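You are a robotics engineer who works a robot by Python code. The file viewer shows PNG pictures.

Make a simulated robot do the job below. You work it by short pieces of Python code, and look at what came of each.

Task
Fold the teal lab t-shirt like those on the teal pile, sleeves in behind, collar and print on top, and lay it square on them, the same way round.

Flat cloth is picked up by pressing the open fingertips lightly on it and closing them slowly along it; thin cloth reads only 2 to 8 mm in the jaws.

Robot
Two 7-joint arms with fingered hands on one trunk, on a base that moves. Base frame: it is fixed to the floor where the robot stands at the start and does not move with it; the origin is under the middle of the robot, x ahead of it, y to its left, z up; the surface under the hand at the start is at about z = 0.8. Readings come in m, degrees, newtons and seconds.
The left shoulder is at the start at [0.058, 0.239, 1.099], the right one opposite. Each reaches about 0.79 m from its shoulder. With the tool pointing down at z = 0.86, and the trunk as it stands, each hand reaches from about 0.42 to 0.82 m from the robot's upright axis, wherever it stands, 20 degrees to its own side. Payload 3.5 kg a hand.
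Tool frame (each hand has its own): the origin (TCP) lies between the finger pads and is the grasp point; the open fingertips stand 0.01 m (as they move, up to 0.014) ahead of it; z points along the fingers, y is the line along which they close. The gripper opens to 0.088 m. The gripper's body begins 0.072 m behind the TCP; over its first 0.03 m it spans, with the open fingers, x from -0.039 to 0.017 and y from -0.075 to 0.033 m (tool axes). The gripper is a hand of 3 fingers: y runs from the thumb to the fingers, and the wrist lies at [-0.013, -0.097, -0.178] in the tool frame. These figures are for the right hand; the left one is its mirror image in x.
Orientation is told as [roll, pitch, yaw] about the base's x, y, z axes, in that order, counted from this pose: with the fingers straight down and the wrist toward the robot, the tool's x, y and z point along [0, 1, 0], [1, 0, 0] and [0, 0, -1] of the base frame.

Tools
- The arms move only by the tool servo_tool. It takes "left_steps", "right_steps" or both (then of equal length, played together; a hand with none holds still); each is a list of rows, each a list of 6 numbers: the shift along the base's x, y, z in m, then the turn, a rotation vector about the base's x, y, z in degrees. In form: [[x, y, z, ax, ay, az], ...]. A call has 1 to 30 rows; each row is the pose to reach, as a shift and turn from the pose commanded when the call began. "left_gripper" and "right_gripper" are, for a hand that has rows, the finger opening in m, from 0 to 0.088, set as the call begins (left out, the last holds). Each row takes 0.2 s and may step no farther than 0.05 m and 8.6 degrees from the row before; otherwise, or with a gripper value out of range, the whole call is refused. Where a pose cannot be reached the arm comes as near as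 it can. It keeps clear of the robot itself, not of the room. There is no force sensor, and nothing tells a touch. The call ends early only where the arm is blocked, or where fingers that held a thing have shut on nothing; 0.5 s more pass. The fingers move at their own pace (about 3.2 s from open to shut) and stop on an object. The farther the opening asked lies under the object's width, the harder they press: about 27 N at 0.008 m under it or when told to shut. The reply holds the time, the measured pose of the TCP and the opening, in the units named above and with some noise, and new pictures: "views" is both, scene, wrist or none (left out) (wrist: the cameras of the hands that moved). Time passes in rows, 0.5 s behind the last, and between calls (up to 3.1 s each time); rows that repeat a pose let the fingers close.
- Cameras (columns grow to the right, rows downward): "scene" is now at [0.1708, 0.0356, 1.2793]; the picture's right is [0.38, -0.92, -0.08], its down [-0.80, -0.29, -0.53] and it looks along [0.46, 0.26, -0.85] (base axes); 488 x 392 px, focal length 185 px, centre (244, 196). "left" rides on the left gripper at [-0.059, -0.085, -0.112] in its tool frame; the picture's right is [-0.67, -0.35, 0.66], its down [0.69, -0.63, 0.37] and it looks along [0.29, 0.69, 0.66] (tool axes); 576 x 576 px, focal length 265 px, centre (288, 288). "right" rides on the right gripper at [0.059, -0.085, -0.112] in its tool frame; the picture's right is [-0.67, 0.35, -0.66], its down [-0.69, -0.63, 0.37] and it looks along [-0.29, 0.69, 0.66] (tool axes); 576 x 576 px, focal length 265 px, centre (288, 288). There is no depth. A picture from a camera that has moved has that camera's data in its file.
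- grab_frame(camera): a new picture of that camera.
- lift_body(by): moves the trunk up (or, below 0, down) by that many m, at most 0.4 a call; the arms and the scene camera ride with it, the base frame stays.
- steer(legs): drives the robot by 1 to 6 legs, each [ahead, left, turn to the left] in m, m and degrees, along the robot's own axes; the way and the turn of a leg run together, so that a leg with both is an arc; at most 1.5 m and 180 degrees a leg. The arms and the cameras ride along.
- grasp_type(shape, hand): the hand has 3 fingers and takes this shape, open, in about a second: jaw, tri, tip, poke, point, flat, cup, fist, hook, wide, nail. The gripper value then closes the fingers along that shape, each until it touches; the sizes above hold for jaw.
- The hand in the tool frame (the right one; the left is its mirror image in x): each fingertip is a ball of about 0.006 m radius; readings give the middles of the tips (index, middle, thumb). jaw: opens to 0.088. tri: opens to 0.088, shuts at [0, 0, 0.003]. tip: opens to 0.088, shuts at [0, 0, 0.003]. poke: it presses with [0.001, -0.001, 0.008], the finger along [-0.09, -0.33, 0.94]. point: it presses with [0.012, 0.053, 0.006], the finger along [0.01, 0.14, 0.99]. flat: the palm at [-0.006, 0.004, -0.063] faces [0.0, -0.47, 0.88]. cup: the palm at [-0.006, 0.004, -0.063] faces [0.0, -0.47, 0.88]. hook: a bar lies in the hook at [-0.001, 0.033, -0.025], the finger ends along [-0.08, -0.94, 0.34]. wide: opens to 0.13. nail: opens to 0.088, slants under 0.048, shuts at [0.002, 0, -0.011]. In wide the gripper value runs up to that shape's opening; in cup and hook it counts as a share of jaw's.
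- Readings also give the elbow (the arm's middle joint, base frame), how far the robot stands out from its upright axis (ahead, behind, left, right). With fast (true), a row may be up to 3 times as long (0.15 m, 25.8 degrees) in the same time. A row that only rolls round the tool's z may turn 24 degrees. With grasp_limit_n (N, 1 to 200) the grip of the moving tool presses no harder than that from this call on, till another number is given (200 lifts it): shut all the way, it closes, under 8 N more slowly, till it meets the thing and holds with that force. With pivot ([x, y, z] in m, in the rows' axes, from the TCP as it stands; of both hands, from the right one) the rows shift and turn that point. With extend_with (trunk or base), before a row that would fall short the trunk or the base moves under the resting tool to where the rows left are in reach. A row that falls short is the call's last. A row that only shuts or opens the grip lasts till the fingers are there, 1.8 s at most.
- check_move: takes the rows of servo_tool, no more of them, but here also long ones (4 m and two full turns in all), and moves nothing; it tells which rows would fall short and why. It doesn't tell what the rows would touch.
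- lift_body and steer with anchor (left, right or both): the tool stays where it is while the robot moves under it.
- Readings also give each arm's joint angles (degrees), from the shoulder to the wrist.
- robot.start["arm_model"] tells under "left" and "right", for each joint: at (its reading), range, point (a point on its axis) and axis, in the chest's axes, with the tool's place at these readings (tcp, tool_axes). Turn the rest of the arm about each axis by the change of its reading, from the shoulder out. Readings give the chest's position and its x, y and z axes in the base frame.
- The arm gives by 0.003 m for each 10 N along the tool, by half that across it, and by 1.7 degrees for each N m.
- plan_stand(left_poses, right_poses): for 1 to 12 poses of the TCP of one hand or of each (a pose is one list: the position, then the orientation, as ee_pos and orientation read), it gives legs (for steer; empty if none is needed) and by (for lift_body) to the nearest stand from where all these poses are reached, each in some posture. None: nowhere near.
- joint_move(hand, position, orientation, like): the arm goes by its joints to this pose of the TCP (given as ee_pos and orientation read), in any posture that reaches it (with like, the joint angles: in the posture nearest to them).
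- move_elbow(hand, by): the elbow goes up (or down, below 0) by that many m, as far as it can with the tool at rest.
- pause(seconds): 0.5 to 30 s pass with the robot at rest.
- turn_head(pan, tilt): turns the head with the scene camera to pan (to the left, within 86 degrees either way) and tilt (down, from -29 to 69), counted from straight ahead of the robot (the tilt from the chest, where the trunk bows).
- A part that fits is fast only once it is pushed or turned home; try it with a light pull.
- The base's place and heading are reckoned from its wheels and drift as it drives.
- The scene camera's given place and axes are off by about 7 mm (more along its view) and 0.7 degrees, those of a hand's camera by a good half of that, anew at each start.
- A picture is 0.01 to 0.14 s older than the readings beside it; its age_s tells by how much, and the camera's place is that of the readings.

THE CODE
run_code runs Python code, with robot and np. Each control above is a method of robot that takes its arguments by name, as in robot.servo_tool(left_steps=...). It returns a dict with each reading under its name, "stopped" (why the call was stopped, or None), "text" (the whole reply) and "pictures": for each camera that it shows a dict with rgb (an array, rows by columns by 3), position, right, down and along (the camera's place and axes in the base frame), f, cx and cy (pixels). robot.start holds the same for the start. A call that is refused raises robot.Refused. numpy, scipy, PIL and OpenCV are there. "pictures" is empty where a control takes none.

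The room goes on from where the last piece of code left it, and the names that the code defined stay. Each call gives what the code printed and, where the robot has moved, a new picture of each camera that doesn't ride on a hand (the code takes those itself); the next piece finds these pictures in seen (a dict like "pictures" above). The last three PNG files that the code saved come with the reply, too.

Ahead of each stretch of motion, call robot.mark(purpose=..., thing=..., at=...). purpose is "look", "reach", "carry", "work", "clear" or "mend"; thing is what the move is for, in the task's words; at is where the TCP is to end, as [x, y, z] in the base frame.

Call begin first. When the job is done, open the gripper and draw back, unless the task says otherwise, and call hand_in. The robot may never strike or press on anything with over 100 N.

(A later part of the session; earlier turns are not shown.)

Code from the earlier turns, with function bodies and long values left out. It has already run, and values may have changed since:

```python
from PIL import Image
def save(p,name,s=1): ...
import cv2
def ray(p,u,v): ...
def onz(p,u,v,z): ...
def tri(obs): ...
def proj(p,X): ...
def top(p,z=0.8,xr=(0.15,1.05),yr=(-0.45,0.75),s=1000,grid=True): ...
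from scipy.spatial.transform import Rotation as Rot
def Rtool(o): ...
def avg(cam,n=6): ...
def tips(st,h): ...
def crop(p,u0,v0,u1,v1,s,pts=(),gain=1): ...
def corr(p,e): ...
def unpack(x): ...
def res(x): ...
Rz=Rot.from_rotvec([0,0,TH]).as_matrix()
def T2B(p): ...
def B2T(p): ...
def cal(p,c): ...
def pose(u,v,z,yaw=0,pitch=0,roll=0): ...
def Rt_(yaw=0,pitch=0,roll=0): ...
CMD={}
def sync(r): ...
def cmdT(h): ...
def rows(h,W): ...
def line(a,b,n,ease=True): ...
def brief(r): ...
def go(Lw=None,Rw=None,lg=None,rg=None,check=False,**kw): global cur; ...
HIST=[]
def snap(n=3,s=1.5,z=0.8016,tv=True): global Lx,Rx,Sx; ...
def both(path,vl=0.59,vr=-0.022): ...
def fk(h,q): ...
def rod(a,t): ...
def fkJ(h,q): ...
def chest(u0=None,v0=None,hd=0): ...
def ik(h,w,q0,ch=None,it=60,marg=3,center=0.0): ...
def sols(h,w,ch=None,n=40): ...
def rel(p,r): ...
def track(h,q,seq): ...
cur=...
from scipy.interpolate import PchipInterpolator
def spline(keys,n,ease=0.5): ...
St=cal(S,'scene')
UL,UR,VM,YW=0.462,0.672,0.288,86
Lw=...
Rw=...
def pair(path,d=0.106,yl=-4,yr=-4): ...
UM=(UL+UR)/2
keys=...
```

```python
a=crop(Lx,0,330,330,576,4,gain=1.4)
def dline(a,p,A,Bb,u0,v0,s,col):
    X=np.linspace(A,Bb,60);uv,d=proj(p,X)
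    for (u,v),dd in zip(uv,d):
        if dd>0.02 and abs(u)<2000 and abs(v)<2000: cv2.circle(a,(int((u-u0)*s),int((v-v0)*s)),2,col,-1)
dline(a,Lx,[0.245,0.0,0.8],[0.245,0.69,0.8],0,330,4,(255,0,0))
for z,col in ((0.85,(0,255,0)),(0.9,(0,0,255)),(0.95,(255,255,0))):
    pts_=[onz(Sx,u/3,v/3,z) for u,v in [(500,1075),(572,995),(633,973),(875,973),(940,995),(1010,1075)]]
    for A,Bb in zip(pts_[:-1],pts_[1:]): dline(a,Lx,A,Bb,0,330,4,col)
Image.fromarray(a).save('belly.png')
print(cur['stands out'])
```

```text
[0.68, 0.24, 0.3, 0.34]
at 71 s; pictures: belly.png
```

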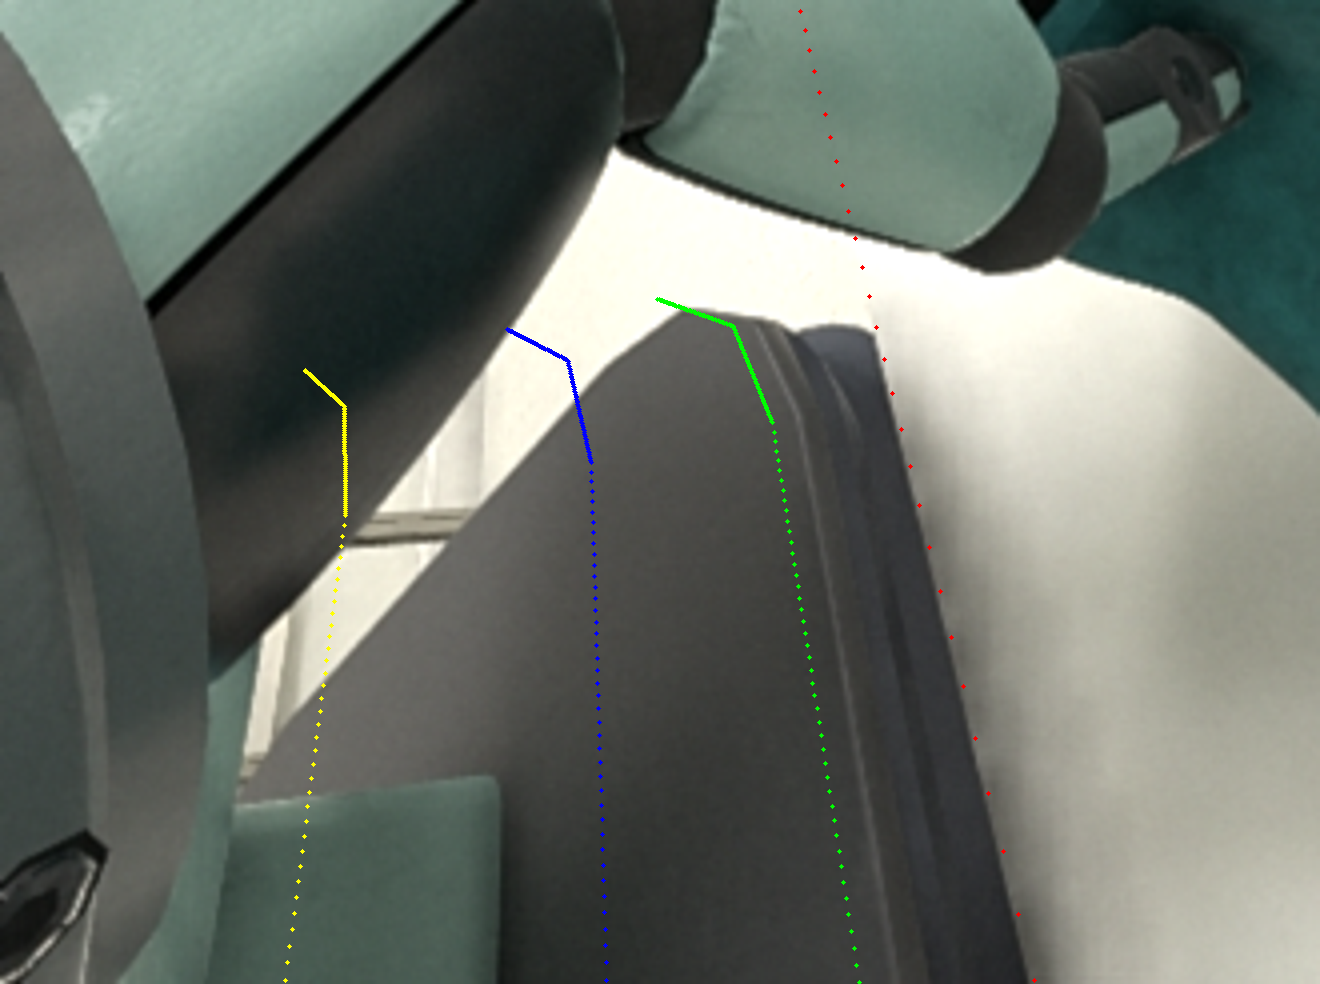

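```python
def sim(h,q,W,ch=None,center=0.0):
    out=[];worst=0
    for w in W:
        q,e,P_=ik(h,w,q,ch,it=30,center=center,marg=2);worst=max(worst,e);out.append((q.copy(),P_,e))
    return out,worst
# validate the elbow guess on the last approach
prev=HIST[-4][1]
for h,W in (('left',Lw),('right',Rw)):
    o,w=sim(h,prev[h+'_joint angles'],W);print(h,np.round(o[-1][0]),o[-1][1][3],'real',HIST[-3][1][h+'_joint angles'],B2T(HIST[-3][1][h+'_elbow']))
up=spline(keys[1:],18);Lu,Ru=pair(up)
ol,w1=sim('left',cur['left_joint angles'],Lu);orr,w2=sim('right',cur['right_joint angles'],Ru)
print(np.round(ol[-1][0]),ol[-1][1][3],np.round(orr[-1][0]),orr[-1][1][3],w1,w2)
def ride(p,stand):
    u0,v0,hd=stand;a=np.radians(hd);du,dv=p[0]-0.0525,p[1]-0.2833
    return (u0+du*np.cos(a)-dv*np.sin(a),v0+du*np.sin(a)+dv*np.cos(a),p[2],p[3]+hd,p[4])
for stand in [(0.035,0.0,0),(0.035,0.08,0),(0.035,0.15,0),(0.02,0.08,-15),(0.02,0.14,-15),(0.015,0.10,-25),(0.015,0.16,-25)]:
    ch=chest(*stand);p0=ride(keys[-1],stand)
    path=spline([p0,(0.725,-0.232,1.215,0,-50)],5)+spline([(0.725,-0.232,1.215,0,-50),(0.56,-0.232,1.04,0,-25),(0.39,-0.232,0.87,0,0)],10)
    A,Bb=pair(path,yl=-15,yr=-12)
    o1,w1=sim('left',ol[-1][0],A,ch);o2,w2=sim('right',orr[-1][0],Bb,ch)
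    print(stand,'err %.3f %.3f'%(w1,w2),'q4 top',round(o1[4][0][3]),round(o2[4][0][3]),'R elbow v',np.round([o[1][3][1] for o in o2[4::2]],2),'end',np.round(o2[-1][1][3],2),np.round(o2[-1][0]),np.round(o1[-1][0]))
```

```text
left [ 100.   15.  -93.   91. -142.  136.  -48.] [0.4457 0.4618 1.0869] real [103.4, 14.9, -95.7, 90.6, -136.1, 131.8, -45.4] [0.4423 0.4578 1.102 ]
right [ 83.  22. -61.  46. 122. -73. -36.] [0.4374 0.0366 1.0199] real [82.4, 22.9, -59.3, 47.3, 120.9, -73.8, -35.8] [0.4344 0.0356 1.02  ]
[ 144.   65.  -94.  116. -144.   84. -115.] [0.3229 0.6508 1.3214] [ 127.   71.  -75.  119.   87. -102.  114.] [ 0.3353 -0.13    1.2683] 3.536593360089399e-05 9.437366236315095e-05
(0.035, 0.0, 0) err 0.000 0.014 q4 top 67 97 R elbow v [-0.47 -0.49 -0.51 -0.52 -0.53 -0.53] end [ 0.14 -0.53  1.18] [-64. 108.  53. 142.  58. -64. 107.] [ 119.   13.  -96.  114. -149.   92.  -87.]
(0.035, 0.08, 0) err 0.000 0.000 q4 top 41 91 R elbow v [-0.41 -0.43 -0.44 -0.44 -0.44 -0.44] end [ 0.08 -0.44  1.2 ] [  85.  126. -105.  142.   52.  -45.   87.] [ 120.    1.  -93.   95. -144.   91.  -94.]
(0.035, 0.15, 0) err 0.035 0.000 q4 top 22 82 R elbow v [-0.35 -0.36 -0.37 -0.37 -0.36 -0.36] end [ 0.06 -0.36  1.21] [  80.  130. -103.  130.   62.  -30.   65.] [ 130.  -13.  -97.   74. -126.   78.  -94.]
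(0.02, 0.08, -15) err 0.000 0.000 q4 top 68 68 R elbow v [-0.38 -0.41 -0.44 -0.46 -0.47 -0.47] end [ 0.07 -0.47  1.16] [ 85.  97. -91. 131.  63. -55.  87.] [ 118.   16.  -98.  107. -145.   94.  -85.]
(0.02, 0.14, -15) err 0.000 0.000 q4 top 47 60 R elbow v [-0.32 -0.36 -0.39 -0.4  -0.41 -0.41] end [ 0.05 -0.41  1.17] [ 85. 101. -93. 123.  68. -44.  70.] [ 116.    7.  -94.   91. -145.   96.  -93.]
(0.015, 0.1, -25) err 0.000 0.000 q4 top 77 42 R elbow v [-0.31 -0.36 -0.4  -0.43 -0.44 -0.45] end [ 0.05 -0.45  1.15] [ 91.  81. -91. 119.  69. -54.  78.] [ 119.   23. -103.  111. -143.   94.  -78.]
(0.015, 0.16, -25) err 0.000 0.000 q4 top 60 19 R elbow v [-0.22 -0.3  -0.34 -0.37 -0.38 -0.39] end [ 0.04 -0.39  1.17] [ 100.   84. -104.  111.   74.  -41.   64.] [ 115.   15.  -97.   96. -144.   97.  -89.]
at 71 s; pictures: none, as the robot has not moved
```

```python
p=cal(HIST[-4][0]['scene'],'scene')
print('floor lines',[np.round(onz(p,u/3,v/3,0.0),3) for u,v in [(1150,995),(1200,1150),(1187,995),(1255,1170)]])
print('table/wall',[np.round(onz(St,u/3,v/3,0.8),3) for u,v in [(1262,290),(1350,500),(1464,765)]])
stand=(0.02,0.15,-17);ch=chest(*stand)
for w in [(0.39,-0.338,0.87,-12,0),(0.39,-0.338,0.87,-15,15),(0.56,-0.338,1.04,-12,-25)]:
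    print(w)
    for q,e in sols('right',w,ch,n=50):
        if q[5]<0 and q[0]>0: print('  ',np.round(q),np.round(e,2))
```

```text
floor lines [array([ 0.248, -0.462,  0.   ]), array([ 0.044, -0.453,  0.   ]), array([ 0.248, -0.53 ,  0.   ]), array([ 0.021, -0.529,  0.   ])]
table/wall [array([ 1.048, -0.467,  0.8  ]), array([ 0.673, -0.464,  0.8  ]), array([ 0.403, -0.463,  0.8  ])]
(0.39, -0.338, 0.87, -12, 0)
   [  31.   20.   26.  118.   75. -135.   42.] [ 0.12 -0.24  0.84]
   [  49.   -4.   49.  119.   56. -147.   17.] [ 0.22 -0.13  0.86]
   [  52.   -7.   54.  119.   51. -146.   12.] [ 0.23 -0.11  0.87]
   [  54.   -8.   55.  119.   49. -146.   10.] [ 0.24 -0.11  0.87]
   [  81.  -17.   87.  120.   14. -127.  -31.] [ 0.31 -0.05  0.97]
   [ 22.  71.  -6. 117.  80. -83.  55.] [ 0.02 -0.39  0.99]
   [ 24.  78. -13. 118.  80. -75.  57.] [ 0.01 -0.4   1.03]
   [ 28.  84. -20. 118.  79. -68.  58.] [ 0.02 -0.41  1.06]
   [  98.   98. -107.  120.   69.  -41.   68.] [ 0.05 -0.4   1.18]
   [ 101.   98. -110.  120.   68.  -40.   69.] [ 0.05 -0.4   1.18]
   [126.   4. 140. 119. -31. -79. -91.] [ 0.33 -0.09  1.2 ]
   [127.   5. 141. 119. -32. -78. -92.] [ 0.33 -0.09  1.2 ]
   [128.   6. 143. 118. -33. -76. -94.] [ 0.33 -0.1   1.21]
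   [ 126.   93. -141.  119.   61.  -32.   76.] [ 0.07 -0.38  1.22]
(0.39, -0.338, 0.87, -15, 15)
   [  38.   27.   19.  108.   97. -161.   71.] [ 0.15 -0.27  0.87]
   [  72.  -12.   70.  110.   15. -141.   -7.] [ 0.29 -0.08  0.94]
   [  79.  -14.   78.  110.    3. -132.  -18.] [ 0.31 -0.07  0.97]
   [  35.   66.  -12.  108.   96. -107.   63.] [ 0.07 -0.39  0.99]
   [  85.  -14.   86.  110.   -6. -125.  -26.] [ 0.32 -0.06  0.99]
   [ 38.  74. -20. 108.  96. -97.  62.] [ 0.06 -0.4   1.03]
   [121.  -3. 131. 109. -49. -79. -67.] [ 0.34 -0.07  1.17]
   [ 112.   90. -119.  110.   98.  -51.   56.] [ 0.09 -0.39  1.2 ]
   [127.   3. 139. 109. -57. -69. -73.] [ 0.33 -0.09  1.2 ]
   [ 115.   89. -122.  110.   98.  -50.   56.] [ 0.09 -0.39  1.2 ]
   [ 120.   88. -129.  109.   98.  -47.   55.] [ 0.1  -0.38  1.21]
   [130.   7. 143. 109. -61. -63. -76.] [ 0.32 -0.1   1.22]
(0.56, -0.338, 1.04, -12, -25)
   [  58.   24.   18.   99.   54. -105.   30.] [ 0.24 -0.25  0.93]
   [ 59.  65. -21.  99.  68. -74.  53.] [ 0.15 -0.38  1.04]
   [ 66.  74. -36.  99.  69. -63.  59.] [ 0.13 -0.39  1.09]
   [105. -13.  92. 101.   1. -98. -38.] [ 0.34 -0.05  1.09]
   [109. -13.  97. 100.  -2. -95. -42.] [ 0.34 -0.04  1.1 ]
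   [ 84.  82. -64. 100.  67. -51.  65.] [ 0.12 -0.39  1.15]
   [ 139.   76. -139.  100.   47.  -23.   97.] [ 0.14 -0.34  1.27]
at 71 s; pictures: none, as the robot has not moved
```

```python
print([np.round(onz(St,u/3,v/3,0.0),3) for u,v in [(1050,950),(1062,1025),(1087,950),(1098,1120)]])
def swivel(h,q,w,ch,dz):
    q=q.copy();Cp,Ca=ch
    z0=(Cp+Ca@fkJ(h,q)[2][3])[2]
    for i in range(200):
        x,Rm,P_,J=fkJ(h,q);n=np.linalg.svd(J)[2][-1]
        z=(Cp+Ca@P_[3])[2];z2=(Cp+Ca@fkJ(h,q+n*1.0)[2][3])[2]
        if (z-z0)*np.sign(dz)>=abs(dz): break
        q=ik(h,w,q+n*2*np.sign((z2-z)*dz),ch)[0]
    return q
for stand in [(0.02,0.15,-18),(0.02,0.17,-20)]:
  for dz in (0,-0.1,-0.17,-0.22):
    ch=chest(*stand);p0=ride(keys[-1],stand)
    topw=(0.725,-0.232,1.195,0,-50)
    path=spline([p0,topw],5)+spline([topw,(0.56,-0.232,1.03,0,-28),(0.392,-0.232,0.868,0,-5)],10)
    A,Bb=pair(path,yl=-15,yr=-12)
    qr=orr[-1][0] if dz==0 else swivel('right',orr[-1][0],Ru[-1],chest(),dz)
    o1,w1=sim('left',ol[-1][0],A,ch);o2,w2=sim('right',qr,Bb,ch)
    print(stand,dz,np.round(qr),'err %.3f %.3f'%(w1,w2),'q4 top',round(o1[4][0][3]),round(o2[4][0][3]),'R elbow v',np.round([o[1][3][1] for o in o2[4::2]],2),'end',np.round(o2[-1][1][3],2),np.round(o2[-1][0]))
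```

```text
[array([ 0.268, -0.449,  0.   ]), array([ 0.158, -0.463,  0.   ]), array([ 0.283, -0.513,  0.   ]), array([ 0.043, -0.51 ,  0.   ])]
(0.02, 0.15, -18) 0 [ 127.   71.  -75.  119.   87. -102.  114.] err 0.000 0.000 q4 top 53 55 R elbow v [-0.31 -0.35 -0.38 -0.39 -0.4  -0.4 ] end [ 0.03 -0.4   1.16] [ 83.  98. -92. 121.  58. -40.  75.]
(0.02, 0.15, -18) -0.1 [  99.   56.  -37.  118.   89. -132.  112.] err 0.000 0.000 q4 top 53 54 R elbow v [-0.3  -0.34 -0.38 -0.4  -0.41 -0.41] end [ 0.01 -0.41  1.11] [ 40.  93. -41. 120.  67. -52.  65.]
(0.02, 0.15, -18) -0.17 [  89.   39.  -18.  117.   89. -155.  112.] err 0.000 0.000 q4 top 53 54 R elbow v [-0.29 -0.33 -0.37 -0.39 -0.4  -0.4 ] end [ 0.   -0.4   1.04] [ 25.  82. -18. 119.  71. -65.  59.]
(0.02, 0.15, -18) -0.22 [  88.   34.  -14.  117.   89. -161.  111.] err 0.000 0.000 q4 top 53 54 R elbow v [-0.29 -0.33 -0.36 -0.39 -0.4  -0.4 ] end [ 0.   -0.4   1.03] [ 24.  79. -15. 119.  72. -67.  58.]
(0.02, 0.17, -20) 0 [ 127.   71.  -75.  119.   87. -102.  114.] err 0.000 0.000 q4 top 49 46 R elbow v [-0.28 -0.32 -0.36 -0.37 -0.38 -0.38] end [ 0.03 -0.38  1.16] [ 86.  95. -94. 117.  62. -37.  68.]
(0.02, 0.17, -20) -0.1 [  99.   56.  -37.  118.   89. -132.  112.] err 0.000 0.000 q4 top 49 45 R elbow v [-0.27 -0.32 -0.36 -0.38 -0.39 -0.39] end [ 0.01 -0.39  1.1 ] [ 45.  90. -44. 116.  71. -51.  59.]
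(0.02, 0.17, -20) -0.17 [  89.   39.  -18.  117.   89. -155.  112.] err 0.000 0.000 q4 top 49 45 R elbow v [-0.27 -0.31 -0.35 -0.37 -0.38 -0.38] end [-0.   -0.38  1.04] [ 30.  81. -22. 115.  74. -63.  54.]
(0.02, 0.17, -20) -0.22 [  88.   34.  -14.  117.   89. -161.  111.] err 0.000 0.000 q4 top 49 45 R elbow v [-0.26 -0.31 -0.34 -0.37 -0.38 -0.38] end [-0.   -0.38  1.03] [ 29.  79. -20. 115.  74. -65.  53.]
at 71 s; pictures: none, as the robot has not moved
```

```python
for stand in [(0.02,0.19,-18),(0.018,0.19,-22),(0.02,0.21,-18),(0.018,0.21,-22),(0.016,0.21,-25),(0.018,0.225,-22)]:
    ch=chest(*stand);p0=ride(keys[-1],stand)
    topw=(0.72,-0.232,1.19,0,-55)
    path=spline([p0,topw],5)+spline([topw,(0.56,-0.232,1.03,0,-28),(0.392,-0.232,0.868,0,-3)],10)
    A,Bb=pair(path,yl=-22,yr=-15)
    o1,w1=sim('left',ol[-1][0],A,ch);o2,w2=sim('right',orr[-1][0],Bb,ch)
    print(stand,'err %.3f %.3f'%(w1,w2),'q4 top',round(o1[4][0][3]),round(o2[4][0][3]),'R elbow v',np.round([o[1][3][1] for o in o2[4::2]],2),'end',np.round(o2[-1][0]),np.round(o1[-1][0]),np.round(o1[-1][1][3],2))
```

```text
(0.02, 0.19, -18) err 0.000 0.000 q4 top 48 54 R elbow v [-0.28 -0.31 -0.34 -0.35 -0.36 -0.36] end [  94.   98. -104.  114.   66.  -36.   66.] [ 125.    2. -105.   84. -132.   78.  -88.] [0.37 0.16 1.19]
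(0.018, 0.19, -22) err 0.000 0.000 q4 top 56 43 R elbow v [-0.26 -0.3  -0.33 -0.35 -0.36 -0.36] end [  97.   91. -105.  111.   68.  -36.   66.] [ 126.    6. -107.   88. -132.   78.  -84.] [0.38 0.15 1.2 ]
(0.02, 0.21, -18) err 0.000 0.000 q4 top 37 49 R elbow v [-0.26 -0.29 -0.32 -0.33 -0.34 -0.34] end [  96.   98. -108.  111.   70.  -32.   60.] [ 122.   -1. -101.   77. -134.   81.  -93.] [0.37 0.17 1.17]
(0.018, 0.21, -22) err 0.000 0.000 q4 top 48 36 R elbow v [-0.23 -0.28 -0.31 -0.33 -0.34 -0.34] end [  99.   91. -108.  107.   72.  -33.   59.] [ 124.    3. -105.   82. -131.   79.  -88.] [0.38 0.16 1.19]
(0.016, 0.21, -25) err 0.000 0.000 q4 top 54 16 R elbow v [-0.18 -0.27 -0.3  -0.32 -0.33 -0.34] end [  99.   86. -107.  104.   73.  -33.   59.] [ 125.    7. -107.   85. -131.   79.  -85.] [0.38 0.15 1.19]
(0.018, 0.225, -22) err 0.000 0.000 q4 top 40 29 R elbow v [-0.2  -0.26 -0.3  -0.31 -0.32 -0.32] end [  99.   91. -109.  104.   76.  -31.   54.] [ 122.    1. -103.   77. -133.   81.  -92.] [0.37 0.17 1.17]
at 71 s; pictures: none, as the robot has not moved
```

```python
keys2=[keys[1],(UM-0.013,VM,1.08,89,-4),(UM-0.018,VM-0.003,1.168,78,-12),(UM+0.0,VM-0.025,1.215,50,-26),(0.63,0.22,1.23,20,-40)]
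path=spline(keys2,28,0.5)
Lw,Rw=pair(path)
for i,p in enumerate(path):
    k=(90-p[3])/70;Lw[i][3]-=8*k;Rw[i][3]-=5*k
o1,w1=sim('left',cur['left_joint angles'],Lw);o2,w2=sim('right',cur['right_joint angles'],Rw)
print(w1,w2,np.round([o[0] for o in o1[::4]]),np.round([o[0] for o in o2[::4]]))
c=go(Lw,Rw,check=True)
if 'every row is in reach' in c['text']:
    r=go(Lw,Rw)
    snap(tv=False)
```

```text
0.00015986528945264984 0.00017814775032574536 [[ 119.   23.  -90.   97. -127.  141.  -53.]
 [ 128.   25.  -90.   96. -123.  145.  -60.]
 [ 142.   26.  -96.   91. -119.  151.  -75.]
 [ 162.   27. -108.   90. -118.  152. -101.]
 [ 166.   33. -107.   98. -125.  140. -109.]
 [ 163.   42. -104.  108. -135.  125. -109.]
 [ 157.   48. -103.  112. -145.  109. -108.]] [[ 93.  30. -59.  56. 129. -83. -21.]
 [ 98.  32. -58.  56. 133. -88. -17.]
 [105.  34. -56.  54. 140. -94. -13.]
 [109.  44. -54.  63. 138. -86.   0.]
 [108.  59. -55.  83. 122. -68.  19.]
 [109.  71. -59.  99.  98. -59.  47.]
 [110.  75. -62. 107.  79. -64.  71.]]
every row is in reach
left fingertips at the last pose, as now bent (base frame): [[0.545, 0.409, 1.234], [0.54, 0.423, 1.233], [0.531, 0.408, 1.226]]
right fingertips at the last pose, as now bent (base frame): [[0.64, 0.232, 1.229], [0.645, 0.219, 1.229], [0.631, 0.223, 1.219]]
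["left joints allow a turn about the tool's z of: [60.0, -310.0]", "right joints allow a turn about the tool's z of: [70.0, -150.0]"]
t 77.5 stopped None
left T [0.5936 0.3188 1.2304] ypr [  8.2 -40.2   0.1] cmd [0.5937 0.3196 1.23  ] gap 0.0053 elb [0.3132 0.5731 1.365 ] 
   q [154.3, 49.4, -104.7, 111.0, -148.2, 96.9, -104.7] tips [[-0.0043, 0.0116, 0.004], [0.008, 0.0074, 0.0032], [-0.005, -0.0045, 0.0]]
right T [0.6663 0.1202 1.2295] ypr [ 10.9 -39.9   0.3] cmd [0.6663 0.1204 1.23  ] gap 0.0 elb [ 0.3347 -0.1599  1.217 ] 
   q [109.2, 75.3, -62.4, 109.2, 71.1, -69.7, 82.0] tips [[0.0051, 0.0018, 0.0025], [-0.0082, 0.0035, 0.0052], [-0.0031, -0.0117, 0.002]]
chest [0.0863 0.283  1.0983] [-0.178, 0.276]
at 78 s; pictures: scene, s.png, w.png
```

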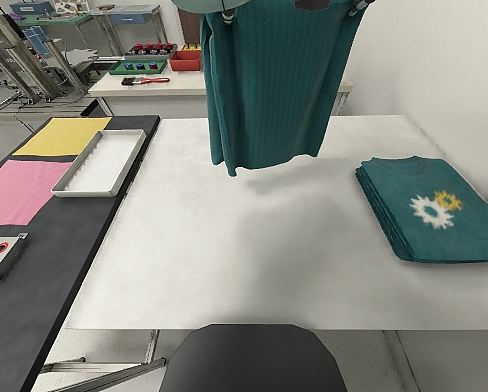

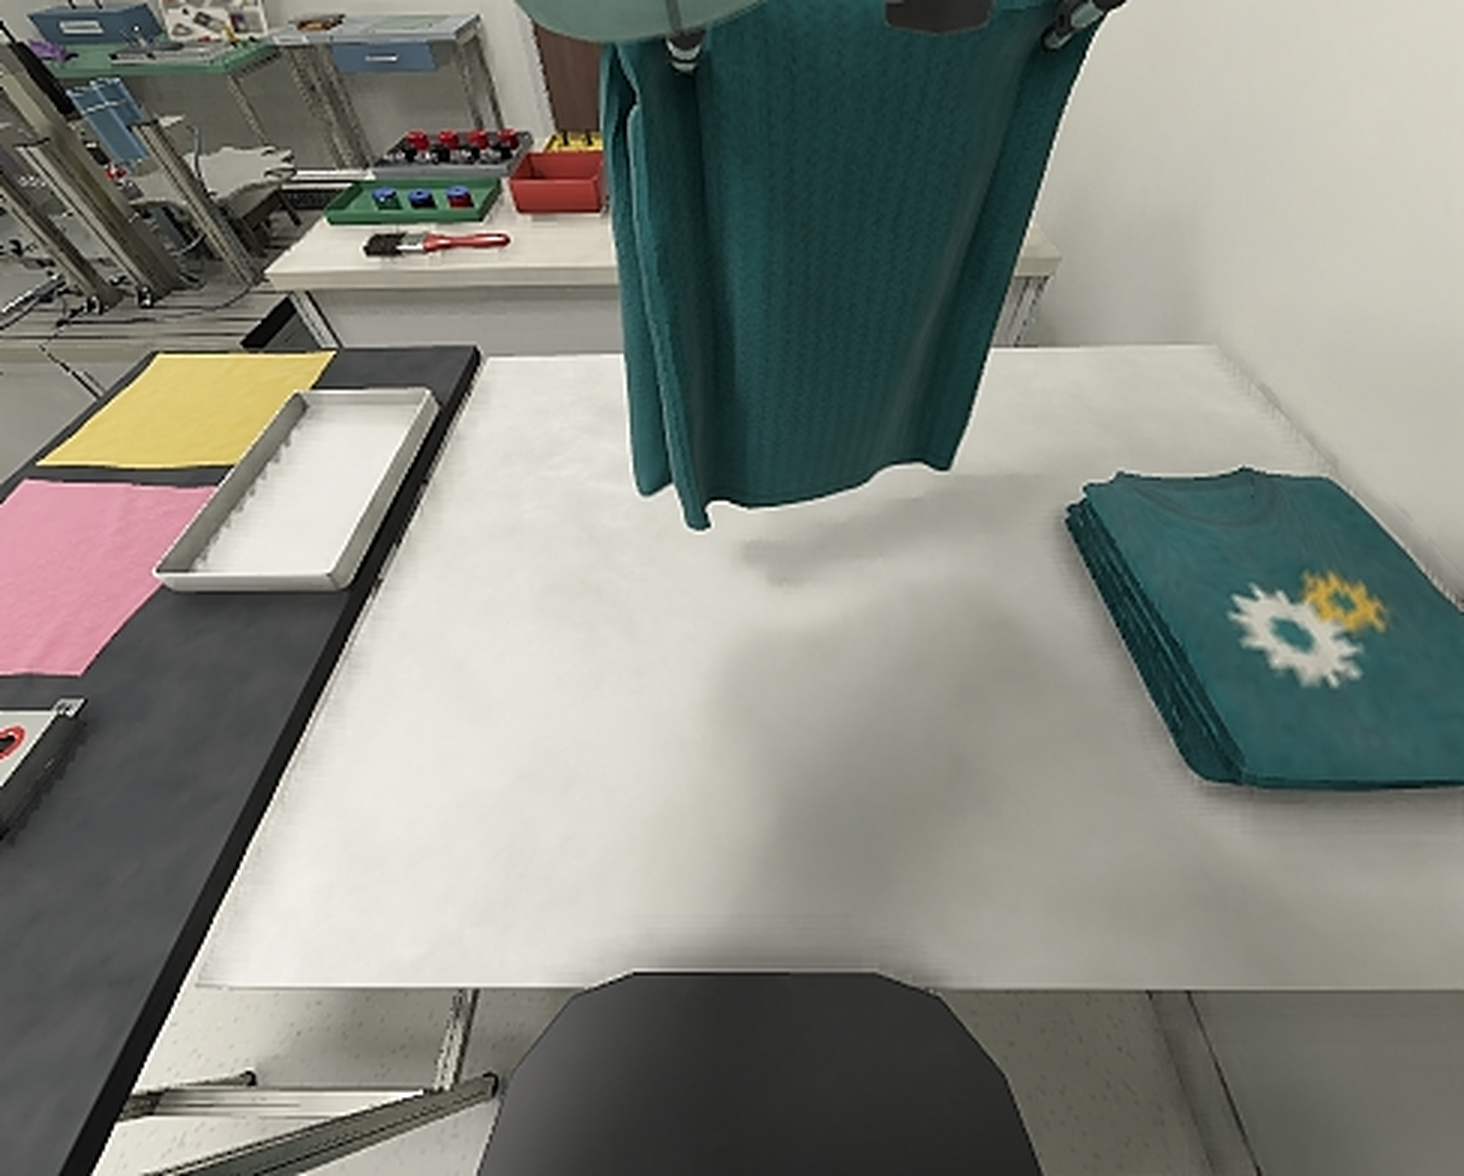

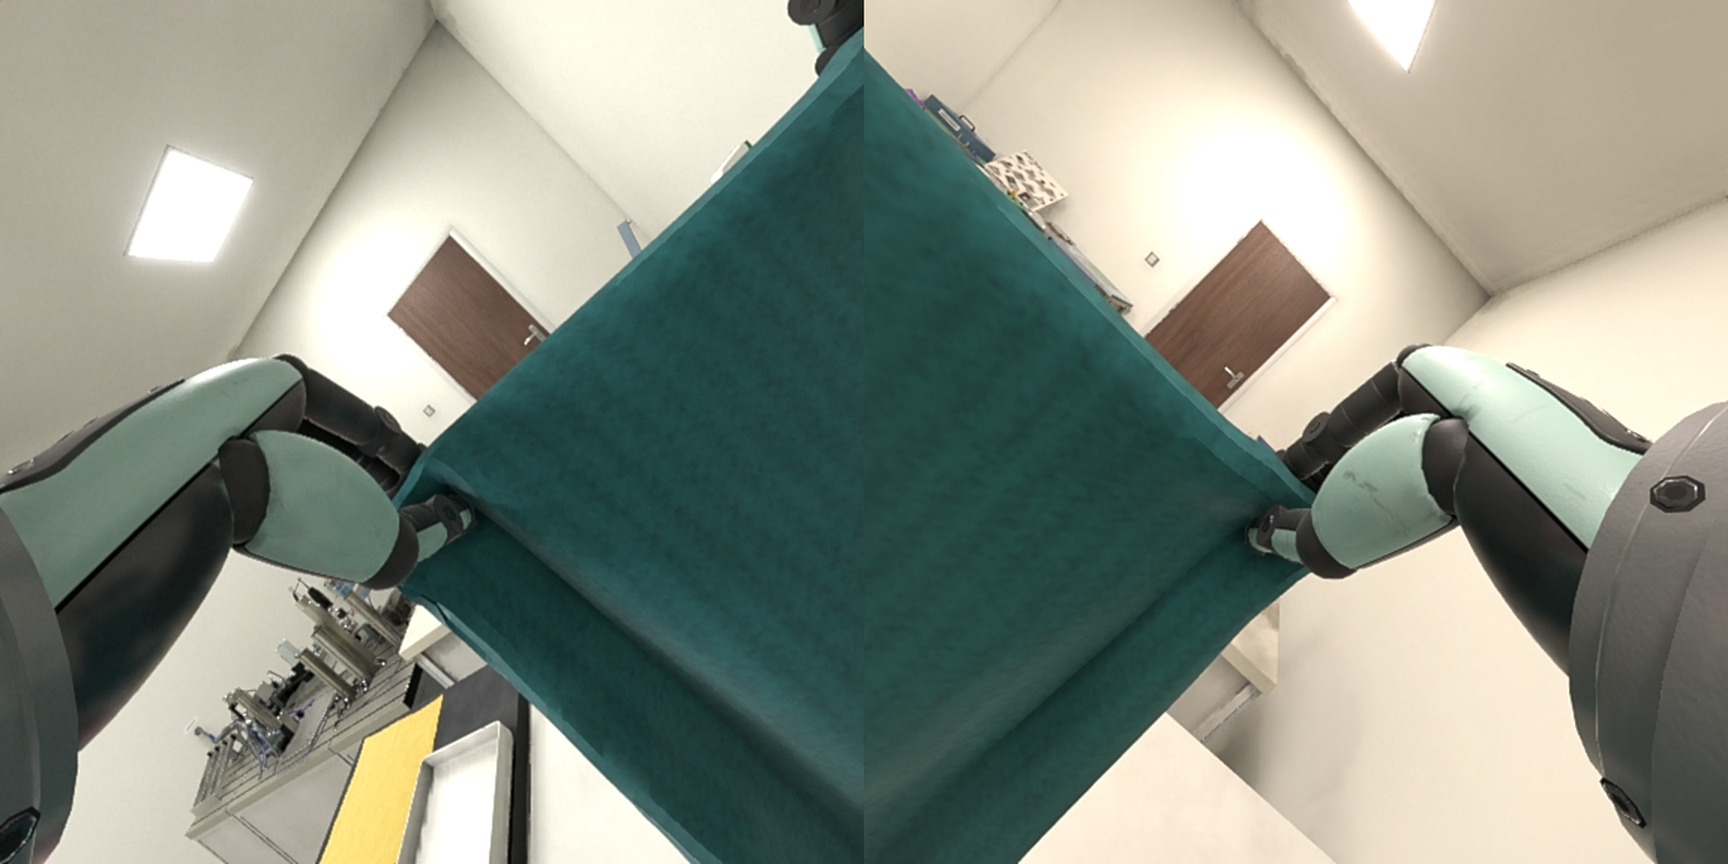

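```python
def steer(legs):
    global cur
    b0=cur['robot x, y, heading']
    r=robot.steer(legs=legs);b1=r['robot x, y, heading'];cur=r
    Q=Rot.from_euler('z',b1[2]-b0[2],degrees=True).as_matrix()
    for h in CMD:
        p,Rm=CMD[h];CMD[h]=(Q@(p-np.r_[b0[:2],0])+np.r_[b1[:2],0],Q@Rm)
    print(r['text'].split('\n')[0],r['stopped'],'base',B2T(np.r_[b1[:2],0]),b1[2]-9.25);brief(r);return r
r=steer([[-0.022,-0.015,0],[-0.001,-0.069,-20]])
snap(tv=False)
Image.fromarray(top(Sx,0.85,(0.2,0.9),(-0.55,0.2),1500)).save('t1.png')
```

```text
clock: 80.5 None base [0.0133 0.2004 0.    ] -19.95
t 80.5 stopped None
left T [0.5383 0.0522 1.2304] ypr [-12.2 -40.1   0.1] cmd [0.5346 0.0504 1.23  ] gap 0.0052 elb [0.3607 0.386  1.364 ] 
   q [154.1, 49.9, -104.5, 111.2, -148.2, 96.4, -104.9] tips [[-0.0043, 0.0116, 0.004], [0.008, 0.0074, 0.0032], [-0.0063, -0.0035, -0.0001]]
right T [ 0.5386 -0.1592  1.2305] ypr [ -8.8 -40.   -0.1] cmd [ 0.535  -0.1616  1.23  ] gap 0.0 elb [ 0.1317 -0.3112  1.217 ] 
   q [109.3, 75.2, -62.4, 109.1, 71.0, -69.8, 81.9] tips [[0.0057, 0.0011, 0.0029], [-0.0082, 0.0035, 0.0052], [-0.0039, -0.012, 0.0023]]
chest [0.0485 0.1905 1.0984] [-0.178, 0.276]
at 84 s; pictures: scene, s.png, w.png, t1.png
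```

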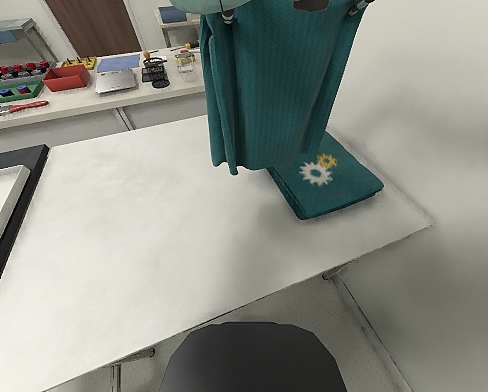

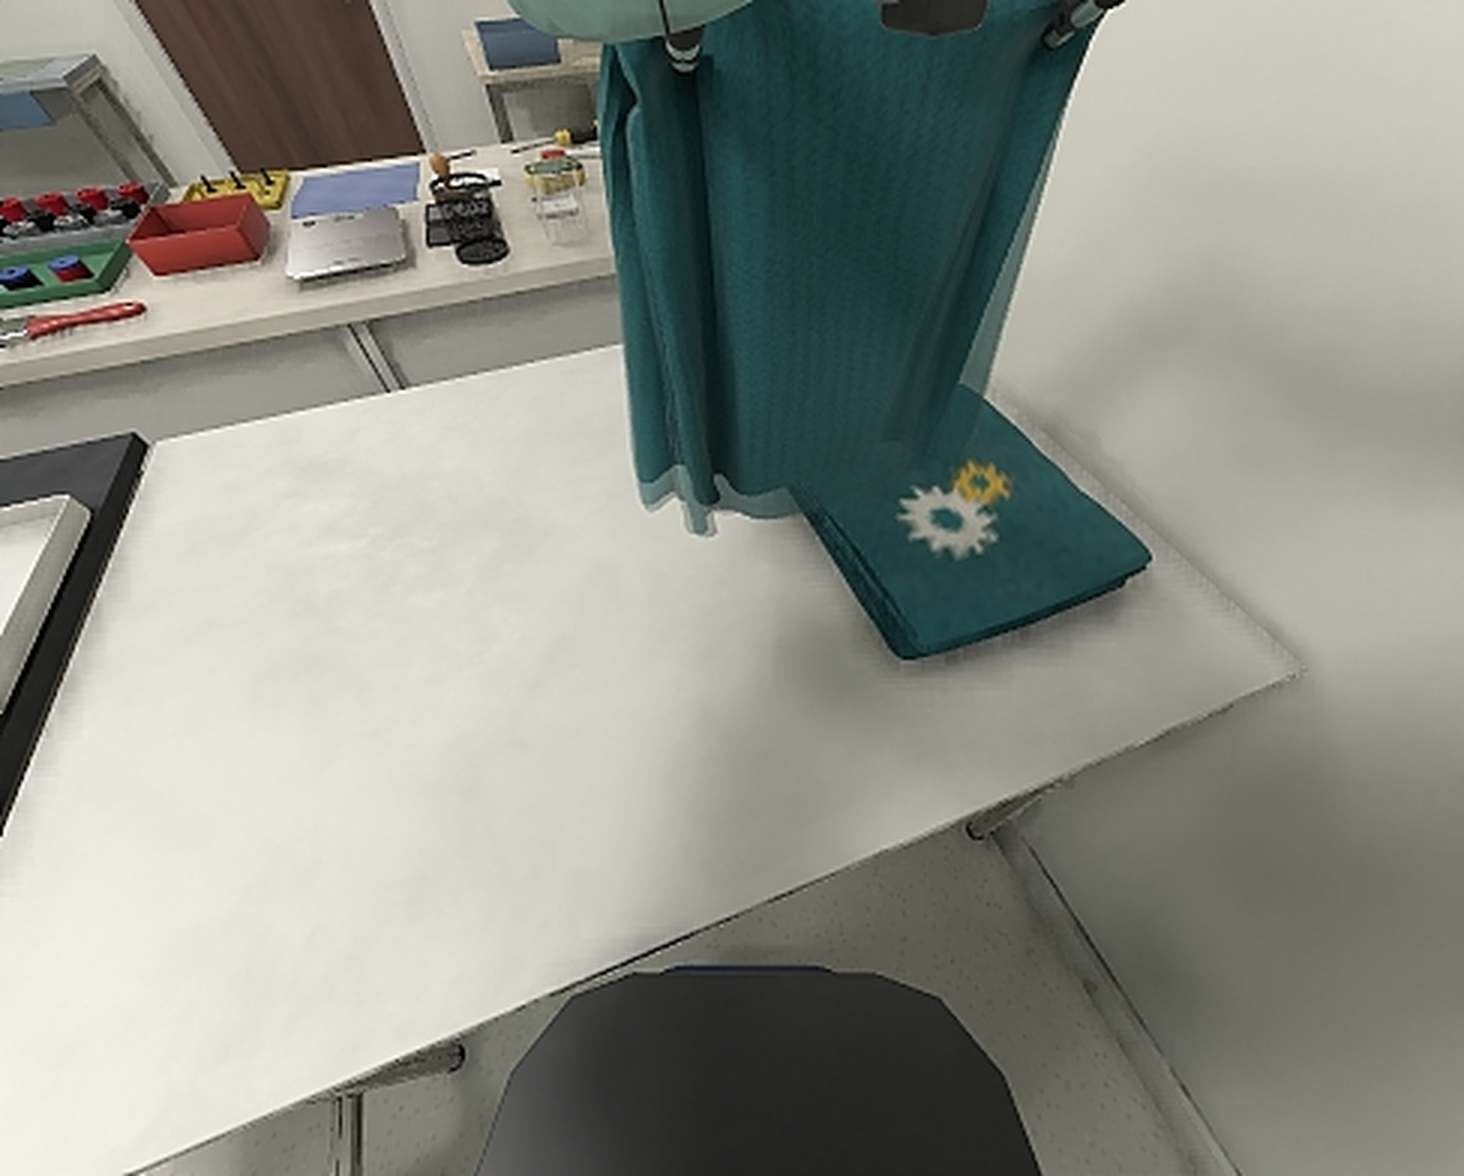

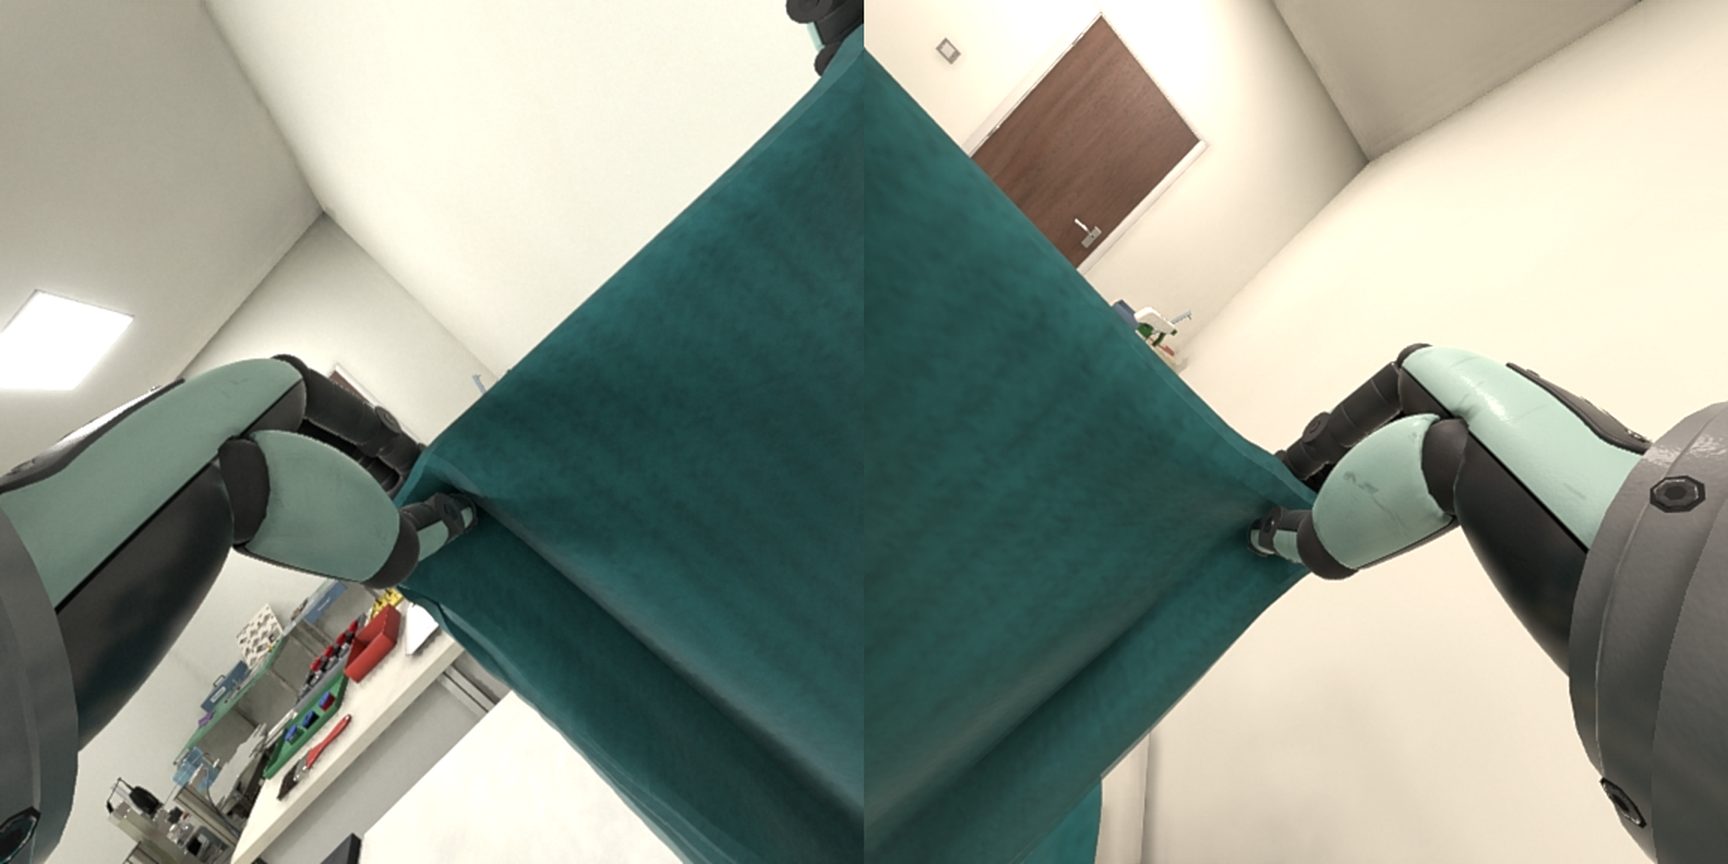

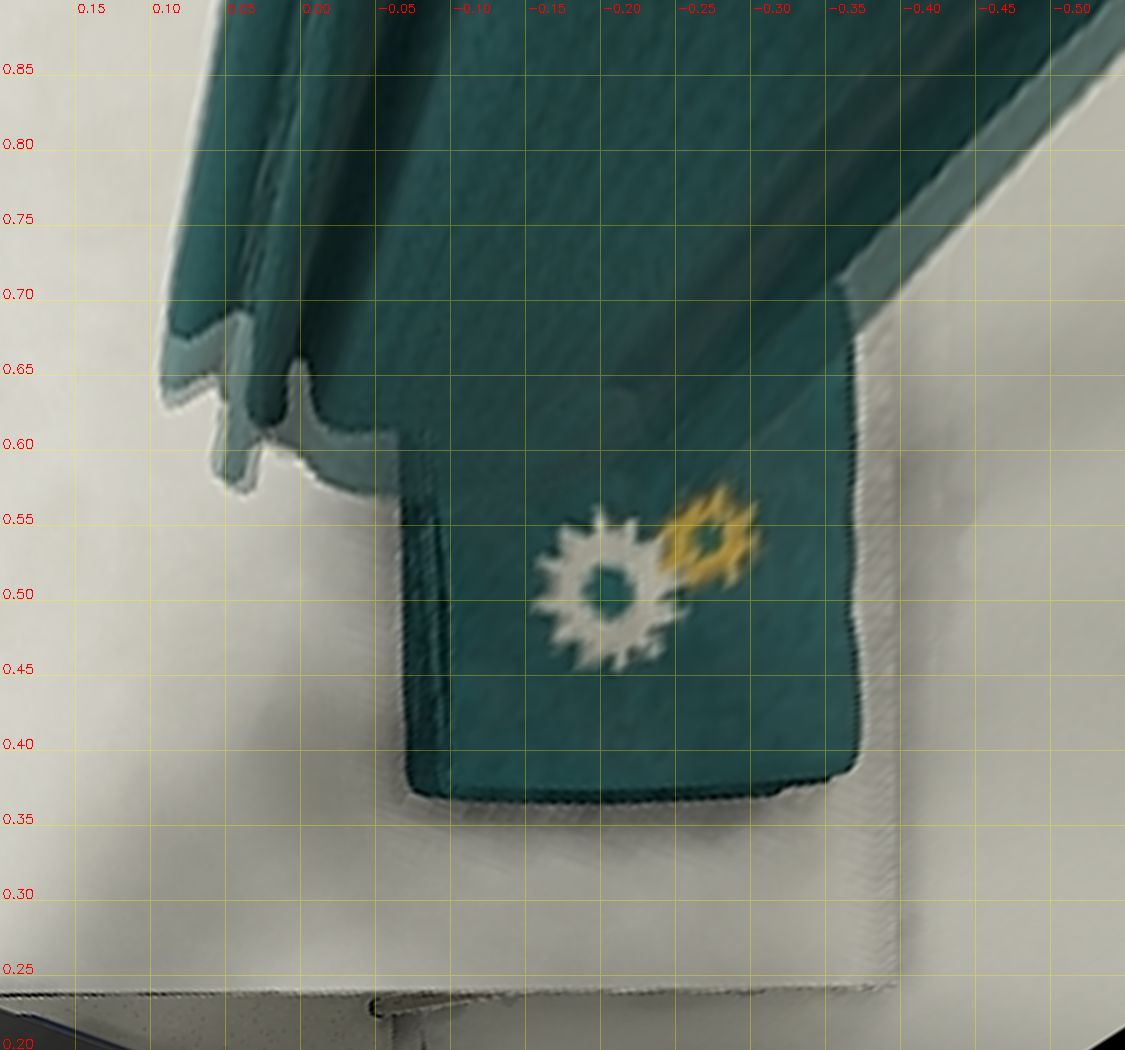

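```python
sync(cur)
p=cal(robot.grab_frame(camera='scene')['pictures']['scene'],'scene');save(p,'s.png',3)
def mid():
    a,b=cmdT('left'),cmdT('right');m=(a+b)/2;d=a-b
    return m[:3],np.degrees(np.arctan2(-d[0],d[1])),np.linalg.norm(d[:3])/2,a[3],b[3],m[4]
print(mid())
VP=-0.231
def lay(keys,n,ease=0.5,d=0.1065):
    # keys: u,v,z,pitch,yawL,yawR
    K=np.array(keys,float);s=np.r_[0,np.cumsum(np.linalg.norm(np.diff(K[:,:3],axis=0),axis=1))];s/=s[-1]
    t=np.arange(1,n+1)/n;t=(1-ease)*t+ease*(3*t*t-2*t**3);Q=PchipInterpolator(s,K,axis=0)(t)
    return [np.array([q[0],q[1]+d,q[2],q[4],q[3],0]) for q in Q],[np.array([q[0],q[1]-d,q[2],q[5],q[3],0]) for q in Q]
m=mid()
k1=[(*m[0],m[5],m[3],m[4]),(0.635,-0.17,1.228,-46,-16,-11),(0.722,VP,1.205,-52,-19,-12)]
k2=[k1[-1],(0.716,VP,1.172,-51,-19,-12),(0.56,VP,1.025,-30,-13,-11),(0.43,VP,0.897,-12,-9,-10),(0.392,VP,0.872,-8,-8,-10)]
A1,B1=lay(k1,12,0.9);A2,B2=lay(k2,18)
ch=(B2T(cur['chest position']),Rz.T@np.array(cur['chest axes']).T)
o1,w1=sim('left',cur['left_joint angles'],A1+A2,ch);o2,w2=sim('right',cur['right_joint angles'],B1+B2,ch)
print(w1,w2);print(np.round([o[0] for o in o1[2::3]]));print(np.round([o[0] for o in o2[2::3]]));print(np.round([o[1][3] for o in o2[2::3]],2));print(np.round([o[1][5] for o in o2[2::3]],2))
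c=go(A1+A2,B1+B2,check=True)
```

```text
(array([ 0.5384, -0.0535,  1.2305]), np.float64(0.08756295062706732), np.float64(0.10570059129446724), np.float64(-12.15), np.float64(-8.75), np.float64(-40.05000000000001))
0.00013786471549467075 0.00019357578649186922
[[ 150.   45. -104.  102. -150.   92. -105.]
 [ 142.   34. -103.   82. -154.   82. -106.]
 [ 132.   23. -101.   58. -157.   67. -106.]
 [ 126.   15. -100.   39. -157.   56. -107.]
 [ 125.   17. -103.   49. -162.   62. -100.]
 [ 126.   17. -104.   63. -160.   75.  -99.]
 [ 128.   13. -104.   73. -153.   88.  -98.]
 [ 126.    8. -102.   76. -149.   95.  -95.]
 [ 122.    2. -100.   77. -146.   98.  -92.]
 [ 120.   -2.  -99.   77. -144.  100.  -89.]]
[[106.  74. -63. 102.  67. -62.  75.]
 [103.  69. -63.  83.  62. -47.  62.]
 [103.  58. -65.  58.  62. -29.  44.]
 [105.  47. -68.  36.  79. -17.  18.]
 [ 98.  53. -66.  50.  57. -19.  42.]
 [ 89.  65. -63.  71.  54. -29.  53.]
 [ 82.  78. -65.  90.  62. -35.  56.]
 [ 76.  86. -68. 100.  66. -35.  56.]
 [ 71.  92. -72. 107.  68. -34.  54.]
 [ 68.  97. -74. 112.  68. -32.  54.]]
[[ 0.14 -0.31  1.21]
 [ 0.16 -0.31  1.19]
 [ 0.21 -0.28  1.18]
 [ 0.25 -0.24  1.17]
 [ 0.23 -0.27  1.14]
 [ 0.18 -0.31  1.13]
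 [ 0.11 -0.34  1.13]
 [ 0.06 -0.35  1.13]
 [ 0.03 -0.35  1.14]
 [ 0.01 -0.35  1.15]]
[[ 0.37 -0.18  1.3 ]
 [ 0.43 -0.24  1.29]
 [ 0.49 -0.29  1.26]
 [ 0.52 -0.31  1.24]
 [ 0.51 -0.31  1.19]
 [ 0.46 -0.31  1.16]
 [ 0.39 -0.32  1.13]
 [ 0.34 -0.32  1.09]
 [ 0.3  -0.33  1.06]
 [ 0.27 -0.33  1.03]]
every row is in reach
left fingertips at the last pose, as now bent (base frame): [[0.418, -0.066, 0.869], [0.414, -0.054, 0.87], [0.403, -0.068, 0.871]]
right fingertips at the last pose, as now bent (base frame): [[0.442, -0.267, 0.869], [0.445, -0.282, 0.867], [0.429, -0.276, 0.868]]
at 84 s; pictures: scene, s.png
```

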